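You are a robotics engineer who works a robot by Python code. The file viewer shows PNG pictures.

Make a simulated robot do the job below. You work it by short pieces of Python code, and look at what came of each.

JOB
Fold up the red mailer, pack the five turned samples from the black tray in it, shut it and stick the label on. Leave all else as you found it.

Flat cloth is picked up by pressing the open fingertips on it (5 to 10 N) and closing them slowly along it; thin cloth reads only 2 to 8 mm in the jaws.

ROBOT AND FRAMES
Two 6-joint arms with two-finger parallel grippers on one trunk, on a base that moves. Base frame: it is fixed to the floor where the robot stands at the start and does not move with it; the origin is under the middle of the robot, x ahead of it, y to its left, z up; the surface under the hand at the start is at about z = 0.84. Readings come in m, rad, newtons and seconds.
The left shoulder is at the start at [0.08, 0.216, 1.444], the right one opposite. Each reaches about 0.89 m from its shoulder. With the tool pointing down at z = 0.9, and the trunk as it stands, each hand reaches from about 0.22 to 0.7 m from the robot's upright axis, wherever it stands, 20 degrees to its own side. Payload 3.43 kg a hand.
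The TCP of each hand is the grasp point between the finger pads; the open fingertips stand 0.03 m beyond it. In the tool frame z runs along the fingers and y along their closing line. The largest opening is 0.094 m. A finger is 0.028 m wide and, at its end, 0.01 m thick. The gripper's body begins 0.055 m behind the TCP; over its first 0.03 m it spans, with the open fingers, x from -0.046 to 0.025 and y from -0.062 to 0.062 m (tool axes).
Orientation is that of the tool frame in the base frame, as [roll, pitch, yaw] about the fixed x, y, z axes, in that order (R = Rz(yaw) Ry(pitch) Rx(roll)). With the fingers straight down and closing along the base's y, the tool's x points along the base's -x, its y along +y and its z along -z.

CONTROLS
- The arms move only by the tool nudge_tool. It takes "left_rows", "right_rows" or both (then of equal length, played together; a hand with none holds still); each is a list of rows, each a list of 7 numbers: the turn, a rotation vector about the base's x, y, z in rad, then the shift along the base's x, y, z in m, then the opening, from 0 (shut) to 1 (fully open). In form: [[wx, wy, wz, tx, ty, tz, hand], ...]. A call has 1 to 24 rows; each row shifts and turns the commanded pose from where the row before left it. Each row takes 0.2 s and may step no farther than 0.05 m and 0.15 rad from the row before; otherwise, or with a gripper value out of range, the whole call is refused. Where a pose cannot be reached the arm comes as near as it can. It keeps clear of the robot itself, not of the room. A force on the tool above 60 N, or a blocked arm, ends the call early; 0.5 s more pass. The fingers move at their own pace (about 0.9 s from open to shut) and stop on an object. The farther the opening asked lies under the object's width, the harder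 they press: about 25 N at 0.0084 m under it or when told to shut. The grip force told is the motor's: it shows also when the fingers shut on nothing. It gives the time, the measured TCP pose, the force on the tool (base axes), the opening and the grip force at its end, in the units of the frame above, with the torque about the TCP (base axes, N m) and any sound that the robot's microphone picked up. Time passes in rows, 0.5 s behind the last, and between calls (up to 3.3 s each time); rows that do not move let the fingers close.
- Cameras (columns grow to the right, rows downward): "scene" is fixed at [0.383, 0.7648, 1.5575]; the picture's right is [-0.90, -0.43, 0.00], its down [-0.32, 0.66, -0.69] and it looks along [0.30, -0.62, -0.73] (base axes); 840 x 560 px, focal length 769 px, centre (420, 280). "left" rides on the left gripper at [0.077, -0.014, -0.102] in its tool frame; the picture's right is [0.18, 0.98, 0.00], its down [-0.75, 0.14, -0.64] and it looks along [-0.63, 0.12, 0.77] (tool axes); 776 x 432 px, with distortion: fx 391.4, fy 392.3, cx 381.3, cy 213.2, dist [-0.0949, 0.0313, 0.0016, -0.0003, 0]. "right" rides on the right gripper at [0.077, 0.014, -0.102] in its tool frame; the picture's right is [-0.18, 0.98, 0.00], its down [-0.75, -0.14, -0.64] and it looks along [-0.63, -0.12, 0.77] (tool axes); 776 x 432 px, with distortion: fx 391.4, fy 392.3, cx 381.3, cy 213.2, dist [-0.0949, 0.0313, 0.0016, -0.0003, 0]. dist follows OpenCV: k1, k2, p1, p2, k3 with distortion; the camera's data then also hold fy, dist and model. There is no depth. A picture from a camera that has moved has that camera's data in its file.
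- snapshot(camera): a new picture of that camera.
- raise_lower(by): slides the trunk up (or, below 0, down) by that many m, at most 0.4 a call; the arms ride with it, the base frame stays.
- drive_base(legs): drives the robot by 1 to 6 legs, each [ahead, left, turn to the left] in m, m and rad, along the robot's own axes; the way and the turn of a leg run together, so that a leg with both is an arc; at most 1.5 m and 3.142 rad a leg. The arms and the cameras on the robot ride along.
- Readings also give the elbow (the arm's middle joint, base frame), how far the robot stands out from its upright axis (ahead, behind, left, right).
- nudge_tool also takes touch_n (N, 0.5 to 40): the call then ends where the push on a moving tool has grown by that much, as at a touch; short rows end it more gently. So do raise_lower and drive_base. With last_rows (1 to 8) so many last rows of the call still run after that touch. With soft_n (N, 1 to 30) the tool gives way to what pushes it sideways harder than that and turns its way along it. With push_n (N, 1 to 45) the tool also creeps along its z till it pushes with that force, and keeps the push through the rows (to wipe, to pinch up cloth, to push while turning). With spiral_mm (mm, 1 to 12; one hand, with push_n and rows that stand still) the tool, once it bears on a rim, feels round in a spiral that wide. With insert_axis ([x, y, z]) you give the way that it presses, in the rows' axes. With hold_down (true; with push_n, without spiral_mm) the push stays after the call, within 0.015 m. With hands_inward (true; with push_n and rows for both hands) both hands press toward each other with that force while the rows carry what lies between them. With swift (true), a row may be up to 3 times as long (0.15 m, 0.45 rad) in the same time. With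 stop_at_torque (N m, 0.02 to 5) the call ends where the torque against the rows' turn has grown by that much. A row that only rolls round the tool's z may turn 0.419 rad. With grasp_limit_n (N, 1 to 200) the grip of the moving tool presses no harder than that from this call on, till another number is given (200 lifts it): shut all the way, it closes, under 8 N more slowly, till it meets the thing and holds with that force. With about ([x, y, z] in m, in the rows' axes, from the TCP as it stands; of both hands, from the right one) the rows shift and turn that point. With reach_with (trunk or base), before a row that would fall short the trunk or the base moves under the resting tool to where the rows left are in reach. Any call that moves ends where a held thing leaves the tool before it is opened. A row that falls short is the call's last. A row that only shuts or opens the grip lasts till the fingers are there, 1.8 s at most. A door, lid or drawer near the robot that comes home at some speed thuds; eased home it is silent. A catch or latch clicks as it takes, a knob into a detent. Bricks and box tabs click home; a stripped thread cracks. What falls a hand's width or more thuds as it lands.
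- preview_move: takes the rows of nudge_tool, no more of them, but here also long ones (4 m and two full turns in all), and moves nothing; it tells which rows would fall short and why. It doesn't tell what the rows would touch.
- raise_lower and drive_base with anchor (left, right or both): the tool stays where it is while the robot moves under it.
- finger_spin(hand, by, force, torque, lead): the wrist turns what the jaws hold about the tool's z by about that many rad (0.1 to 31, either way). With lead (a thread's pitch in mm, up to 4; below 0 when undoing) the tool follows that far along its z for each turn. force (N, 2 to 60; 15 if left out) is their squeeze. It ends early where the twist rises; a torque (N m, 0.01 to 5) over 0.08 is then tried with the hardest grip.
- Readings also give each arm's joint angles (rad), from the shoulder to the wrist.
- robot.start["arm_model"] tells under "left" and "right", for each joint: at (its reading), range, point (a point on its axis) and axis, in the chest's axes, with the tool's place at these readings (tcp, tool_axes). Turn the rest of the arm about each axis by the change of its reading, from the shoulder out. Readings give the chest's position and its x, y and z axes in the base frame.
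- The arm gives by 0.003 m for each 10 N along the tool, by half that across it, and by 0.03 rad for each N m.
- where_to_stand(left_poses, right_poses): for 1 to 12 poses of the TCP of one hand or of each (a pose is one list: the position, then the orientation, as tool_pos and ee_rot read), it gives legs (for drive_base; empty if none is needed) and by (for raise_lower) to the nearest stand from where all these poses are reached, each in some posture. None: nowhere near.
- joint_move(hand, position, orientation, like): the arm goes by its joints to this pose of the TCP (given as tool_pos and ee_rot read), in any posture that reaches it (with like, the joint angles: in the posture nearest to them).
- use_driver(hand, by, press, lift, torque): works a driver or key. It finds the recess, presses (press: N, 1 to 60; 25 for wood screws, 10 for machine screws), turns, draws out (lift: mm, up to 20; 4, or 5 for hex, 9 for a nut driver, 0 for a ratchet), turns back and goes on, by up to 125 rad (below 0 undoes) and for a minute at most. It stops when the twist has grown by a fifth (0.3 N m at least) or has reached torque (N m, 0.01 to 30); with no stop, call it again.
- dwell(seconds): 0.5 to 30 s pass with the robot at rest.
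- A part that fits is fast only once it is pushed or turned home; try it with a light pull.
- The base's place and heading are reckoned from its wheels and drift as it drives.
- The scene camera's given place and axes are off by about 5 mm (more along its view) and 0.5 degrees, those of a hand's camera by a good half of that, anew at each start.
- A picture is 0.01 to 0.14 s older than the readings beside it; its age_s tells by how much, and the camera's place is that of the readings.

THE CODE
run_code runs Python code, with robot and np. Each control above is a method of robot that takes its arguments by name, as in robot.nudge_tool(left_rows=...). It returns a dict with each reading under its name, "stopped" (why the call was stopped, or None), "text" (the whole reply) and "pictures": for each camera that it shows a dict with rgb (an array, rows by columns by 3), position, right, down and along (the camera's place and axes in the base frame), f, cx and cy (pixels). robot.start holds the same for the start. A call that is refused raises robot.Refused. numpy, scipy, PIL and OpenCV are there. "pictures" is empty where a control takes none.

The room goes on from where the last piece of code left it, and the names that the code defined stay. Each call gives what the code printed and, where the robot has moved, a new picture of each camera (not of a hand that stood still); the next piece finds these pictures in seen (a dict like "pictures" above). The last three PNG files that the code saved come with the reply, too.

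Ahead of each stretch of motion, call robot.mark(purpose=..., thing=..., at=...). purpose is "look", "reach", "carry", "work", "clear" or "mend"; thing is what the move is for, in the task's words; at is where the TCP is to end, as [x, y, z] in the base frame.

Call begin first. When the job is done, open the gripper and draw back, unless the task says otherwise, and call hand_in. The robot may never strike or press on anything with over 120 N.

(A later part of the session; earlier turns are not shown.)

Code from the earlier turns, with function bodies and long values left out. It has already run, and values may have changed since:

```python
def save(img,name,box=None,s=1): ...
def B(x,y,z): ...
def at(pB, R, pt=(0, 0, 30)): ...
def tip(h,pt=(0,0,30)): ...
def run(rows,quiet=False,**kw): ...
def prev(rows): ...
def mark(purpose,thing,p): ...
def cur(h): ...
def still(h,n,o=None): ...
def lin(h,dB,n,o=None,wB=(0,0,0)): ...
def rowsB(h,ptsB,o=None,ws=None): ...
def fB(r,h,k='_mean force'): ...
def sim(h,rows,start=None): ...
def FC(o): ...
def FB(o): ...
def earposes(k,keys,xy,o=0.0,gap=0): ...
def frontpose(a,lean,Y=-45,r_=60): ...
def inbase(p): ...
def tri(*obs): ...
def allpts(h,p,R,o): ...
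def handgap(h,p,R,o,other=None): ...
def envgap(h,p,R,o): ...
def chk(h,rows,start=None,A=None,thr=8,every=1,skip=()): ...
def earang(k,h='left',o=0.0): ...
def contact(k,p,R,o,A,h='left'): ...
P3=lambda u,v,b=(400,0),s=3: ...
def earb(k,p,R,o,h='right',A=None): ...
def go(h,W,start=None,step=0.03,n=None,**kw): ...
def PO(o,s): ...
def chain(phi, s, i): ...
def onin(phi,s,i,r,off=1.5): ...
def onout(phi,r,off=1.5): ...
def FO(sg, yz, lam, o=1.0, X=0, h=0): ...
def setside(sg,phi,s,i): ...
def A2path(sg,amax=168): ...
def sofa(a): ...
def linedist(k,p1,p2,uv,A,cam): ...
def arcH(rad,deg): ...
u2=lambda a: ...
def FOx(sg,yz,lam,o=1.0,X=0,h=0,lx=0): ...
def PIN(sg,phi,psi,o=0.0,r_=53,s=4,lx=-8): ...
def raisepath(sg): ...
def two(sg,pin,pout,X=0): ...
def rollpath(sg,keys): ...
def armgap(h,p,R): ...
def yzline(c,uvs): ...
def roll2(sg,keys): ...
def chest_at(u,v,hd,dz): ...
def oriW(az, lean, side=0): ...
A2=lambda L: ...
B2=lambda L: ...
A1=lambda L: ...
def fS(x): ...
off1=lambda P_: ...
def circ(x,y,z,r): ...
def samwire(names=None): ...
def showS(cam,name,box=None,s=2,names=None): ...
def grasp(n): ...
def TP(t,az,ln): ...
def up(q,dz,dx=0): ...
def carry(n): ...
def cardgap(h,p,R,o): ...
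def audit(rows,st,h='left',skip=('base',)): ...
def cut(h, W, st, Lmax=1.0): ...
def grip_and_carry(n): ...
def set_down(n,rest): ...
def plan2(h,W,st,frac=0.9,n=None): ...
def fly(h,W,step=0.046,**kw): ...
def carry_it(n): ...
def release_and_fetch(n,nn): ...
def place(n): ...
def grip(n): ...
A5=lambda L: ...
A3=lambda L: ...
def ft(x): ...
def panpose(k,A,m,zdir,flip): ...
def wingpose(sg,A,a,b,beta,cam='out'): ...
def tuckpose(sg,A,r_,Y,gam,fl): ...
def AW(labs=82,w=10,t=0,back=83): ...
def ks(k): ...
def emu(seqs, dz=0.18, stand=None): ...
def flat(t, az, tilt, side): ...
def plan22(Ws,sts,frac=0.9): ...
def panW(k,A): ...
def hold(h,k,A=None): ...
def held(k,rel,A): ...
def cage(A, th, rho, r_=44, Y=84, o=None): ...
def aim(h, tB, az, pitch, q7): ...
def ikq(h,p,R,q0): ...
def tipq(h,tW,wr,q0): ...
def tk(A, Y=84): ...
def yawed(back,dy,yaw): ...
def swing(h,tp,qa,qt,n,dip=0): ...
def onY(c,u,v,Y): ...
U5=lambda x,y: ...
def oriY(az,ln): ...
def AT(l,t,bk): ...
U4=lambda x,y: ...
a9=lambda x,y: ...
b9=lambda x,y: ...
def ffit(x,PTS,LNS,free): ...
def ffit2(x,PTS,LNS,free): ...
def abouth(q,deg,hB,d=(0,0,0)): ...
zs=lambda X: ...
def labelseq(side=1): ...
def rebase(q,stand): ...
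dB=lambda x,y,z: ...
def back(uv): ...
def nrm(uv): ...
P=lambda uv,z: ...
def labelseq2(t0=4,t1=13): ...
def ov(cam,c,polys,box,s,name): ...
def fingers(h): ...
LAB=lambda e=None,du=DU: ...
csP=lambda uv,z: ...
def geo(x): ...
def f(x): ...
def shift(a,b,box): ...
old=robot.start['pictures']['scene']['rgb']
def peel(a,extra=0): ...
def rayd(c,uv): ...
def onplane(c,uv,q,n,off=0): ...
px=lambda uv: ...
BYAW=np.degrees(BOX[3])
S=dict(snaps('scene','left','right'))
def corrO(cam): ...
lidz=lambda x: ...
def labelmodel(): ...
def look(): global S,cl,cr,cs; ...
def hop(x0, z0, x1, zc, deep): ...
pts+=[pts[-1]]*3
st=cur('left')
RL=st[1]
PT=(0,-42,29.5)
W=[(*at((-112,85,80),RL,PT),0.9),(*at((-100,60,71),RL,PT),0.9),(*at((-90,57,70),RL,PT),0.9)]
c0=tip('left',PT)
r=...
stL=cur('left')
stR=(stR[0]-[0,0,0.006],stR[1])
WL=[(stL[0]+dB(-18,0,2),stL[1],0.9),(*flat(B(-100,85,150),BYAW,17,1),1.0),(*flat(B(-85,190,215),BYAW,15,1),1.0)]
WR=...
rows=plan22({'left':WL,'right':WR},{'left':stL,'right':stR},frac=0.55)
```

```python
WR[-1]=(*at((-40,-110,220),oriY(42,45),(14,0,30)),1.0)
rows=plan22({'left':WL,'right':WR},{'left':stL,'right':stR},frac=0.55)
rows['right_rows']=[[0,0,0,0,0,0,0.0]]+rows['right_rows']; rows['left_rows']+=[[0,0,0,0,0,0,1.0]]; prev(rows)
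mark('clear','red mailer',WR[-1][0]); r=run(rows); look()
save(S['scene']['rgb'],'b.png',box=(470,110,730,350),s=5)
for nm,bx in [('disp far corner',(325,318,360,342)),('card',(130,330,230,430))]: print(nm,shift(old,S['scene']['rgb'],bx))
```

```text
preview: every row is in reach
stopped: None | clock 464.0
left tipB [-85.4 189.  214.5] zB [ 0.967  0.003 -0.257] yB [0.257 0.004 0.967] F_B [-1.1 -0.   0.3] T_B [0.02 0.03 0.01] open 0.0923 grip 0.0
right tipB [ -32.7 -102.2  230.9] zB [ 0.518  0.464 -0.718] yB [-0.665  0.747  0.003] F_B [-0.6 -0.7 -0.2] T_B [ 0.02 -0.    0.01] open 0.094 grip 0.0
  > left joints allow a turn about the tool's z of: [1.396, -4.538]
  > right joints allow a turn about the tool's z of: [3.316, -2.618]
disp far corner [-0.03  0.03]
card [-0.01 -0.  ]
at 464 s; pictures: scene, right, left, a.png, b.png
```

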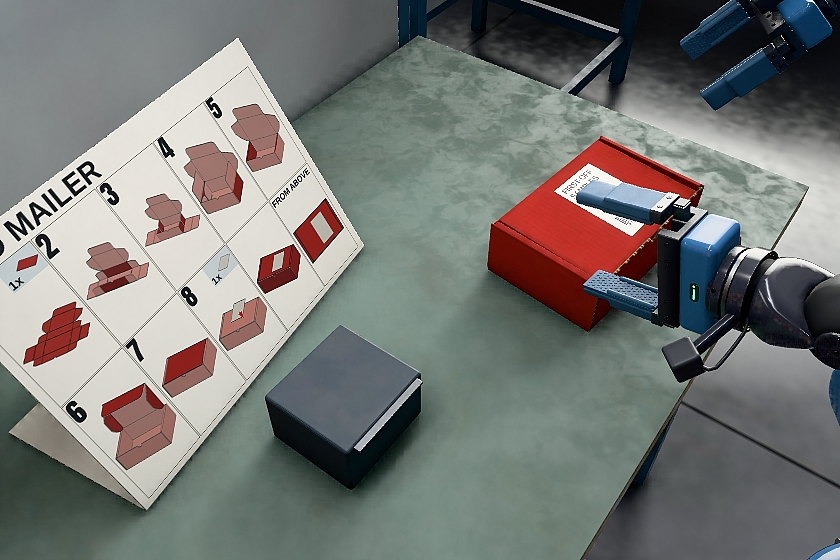

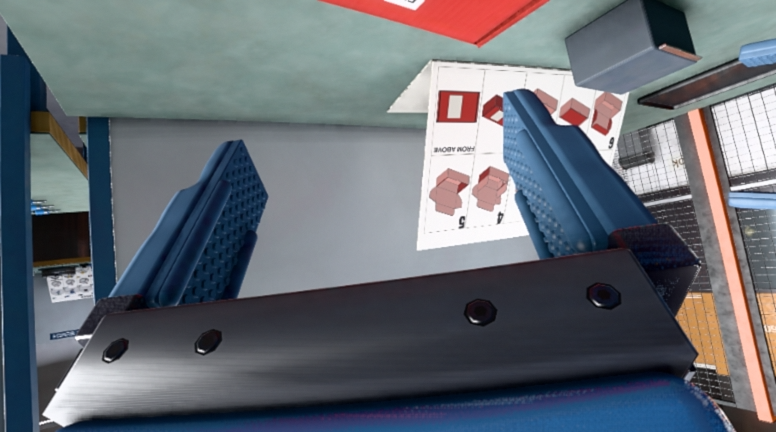

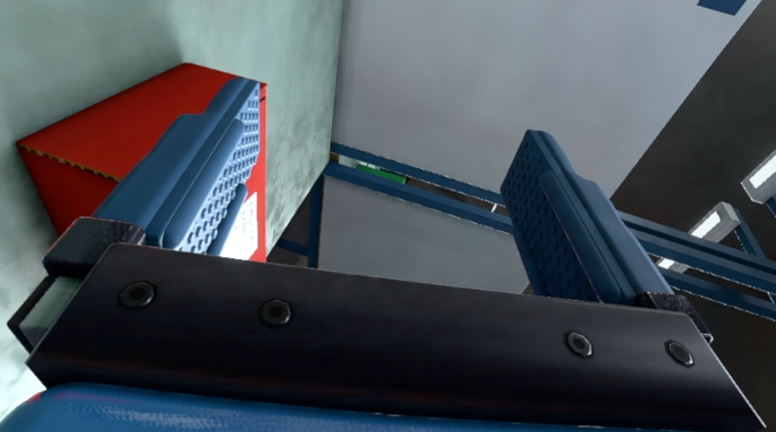

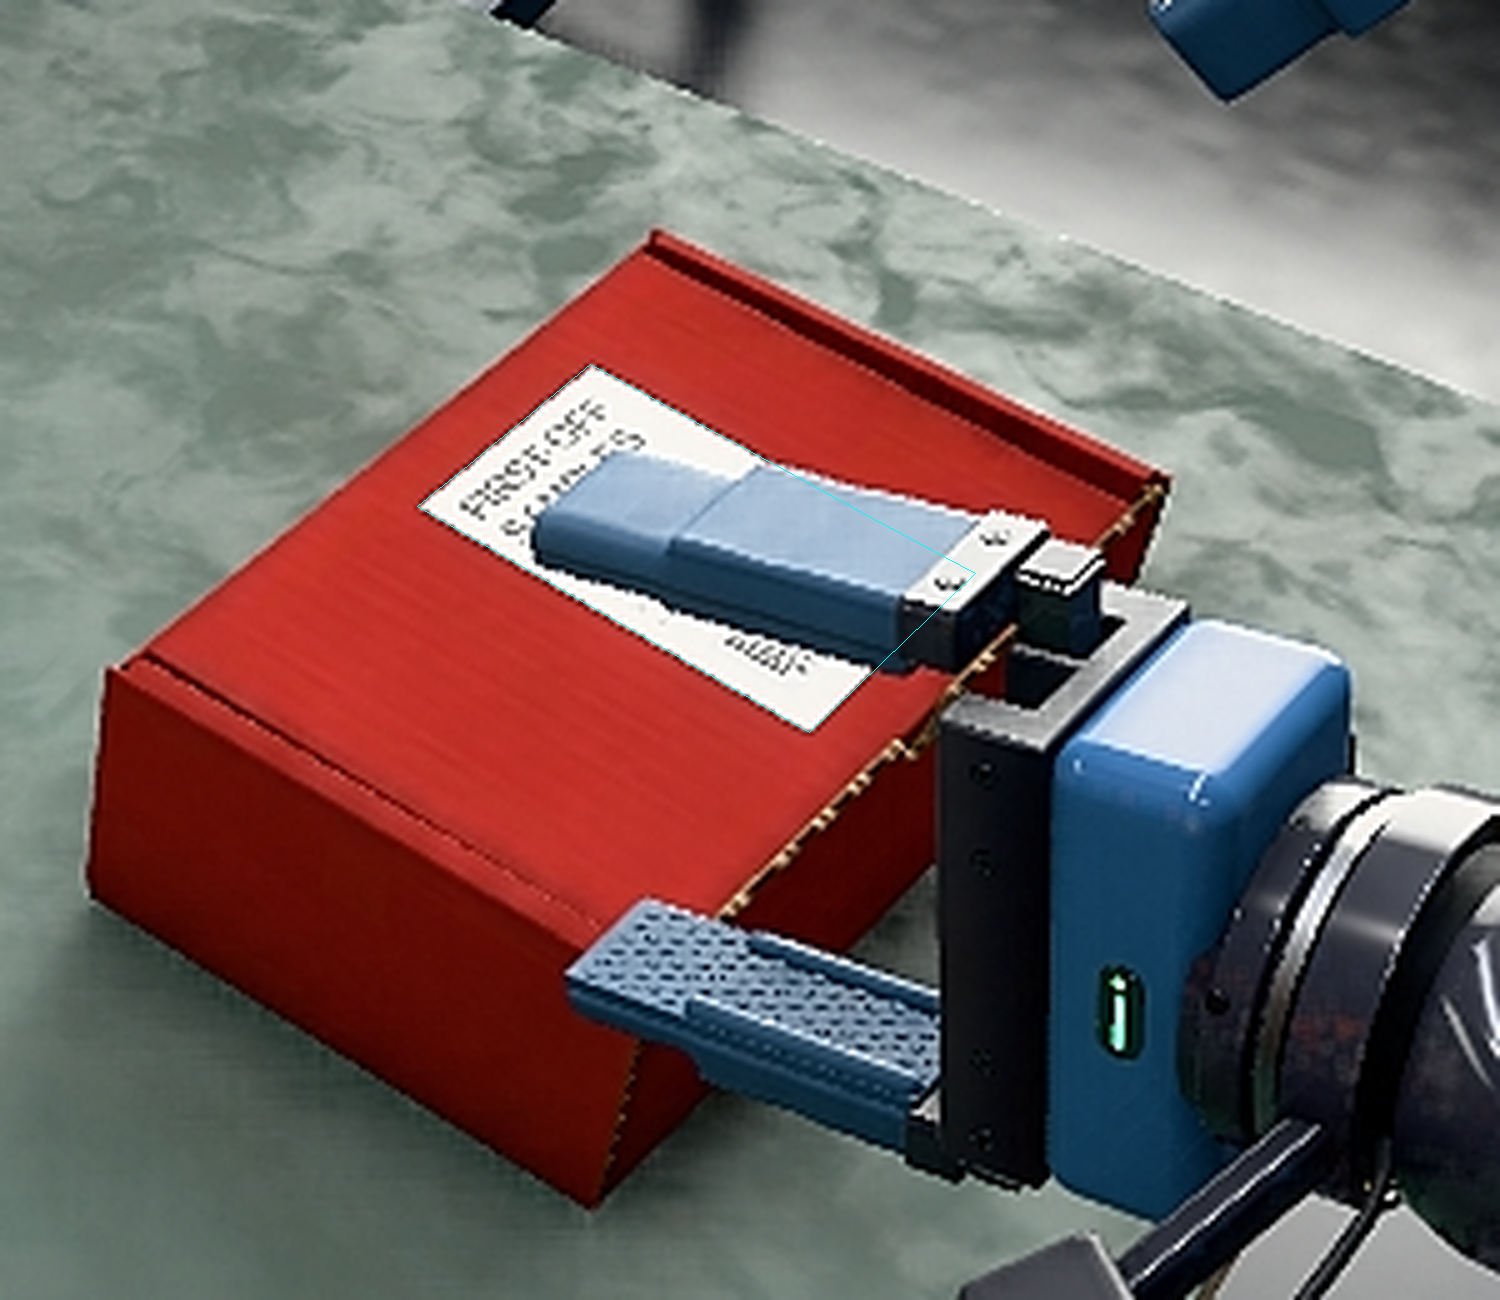

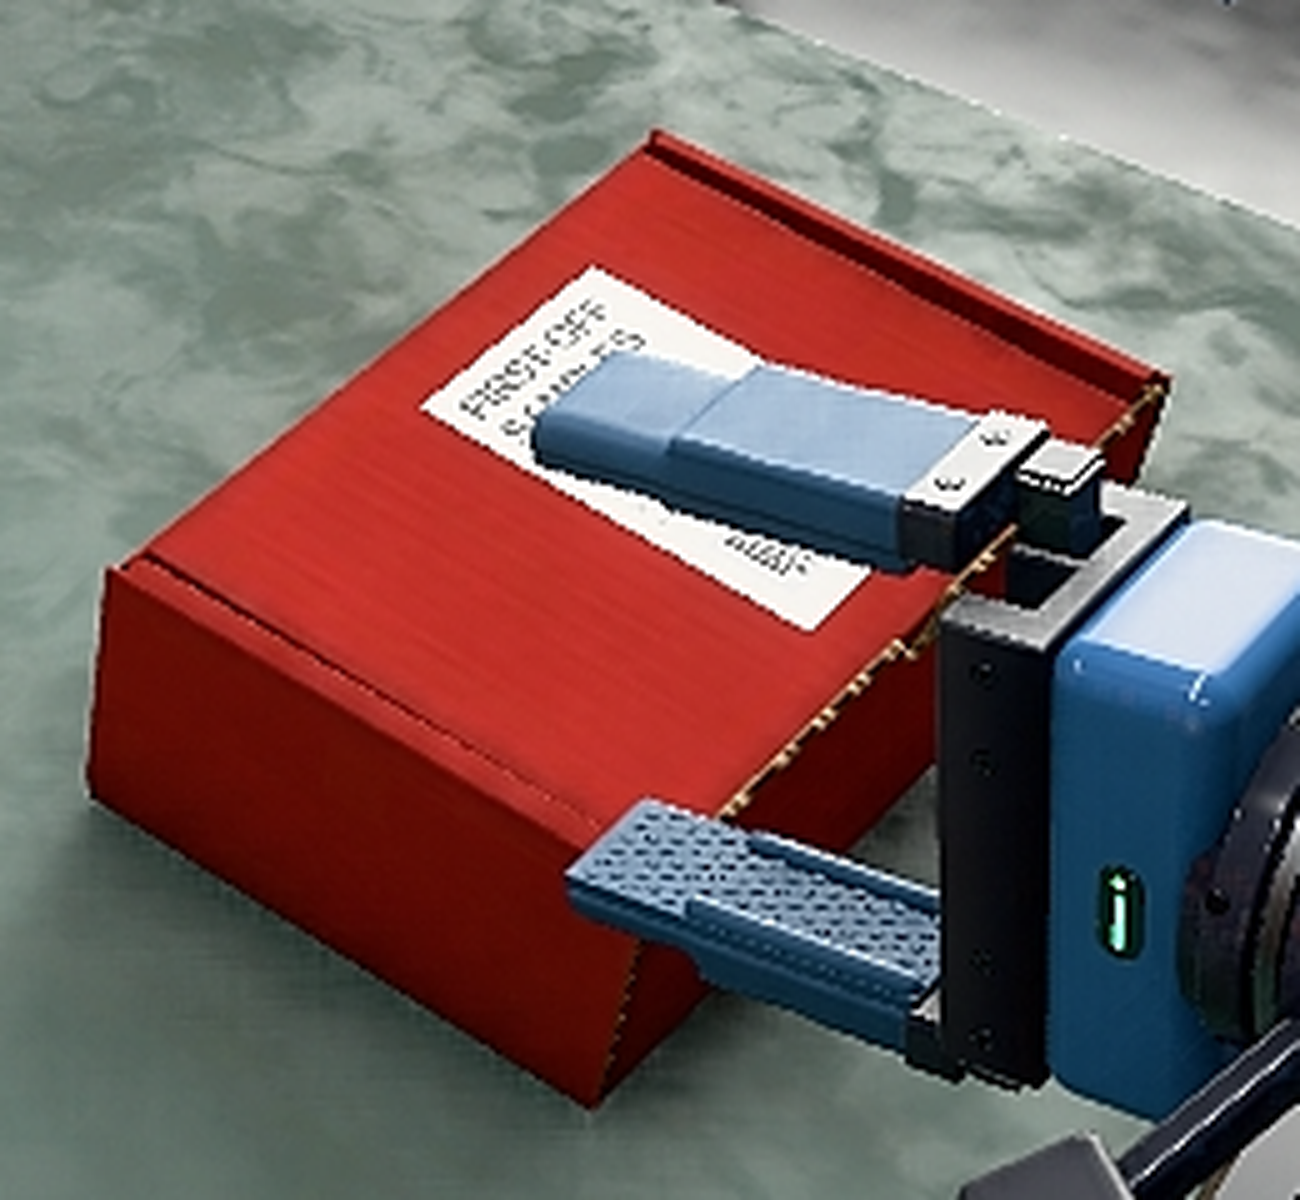

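Request:
hand_in()

```text
Handed in.
```

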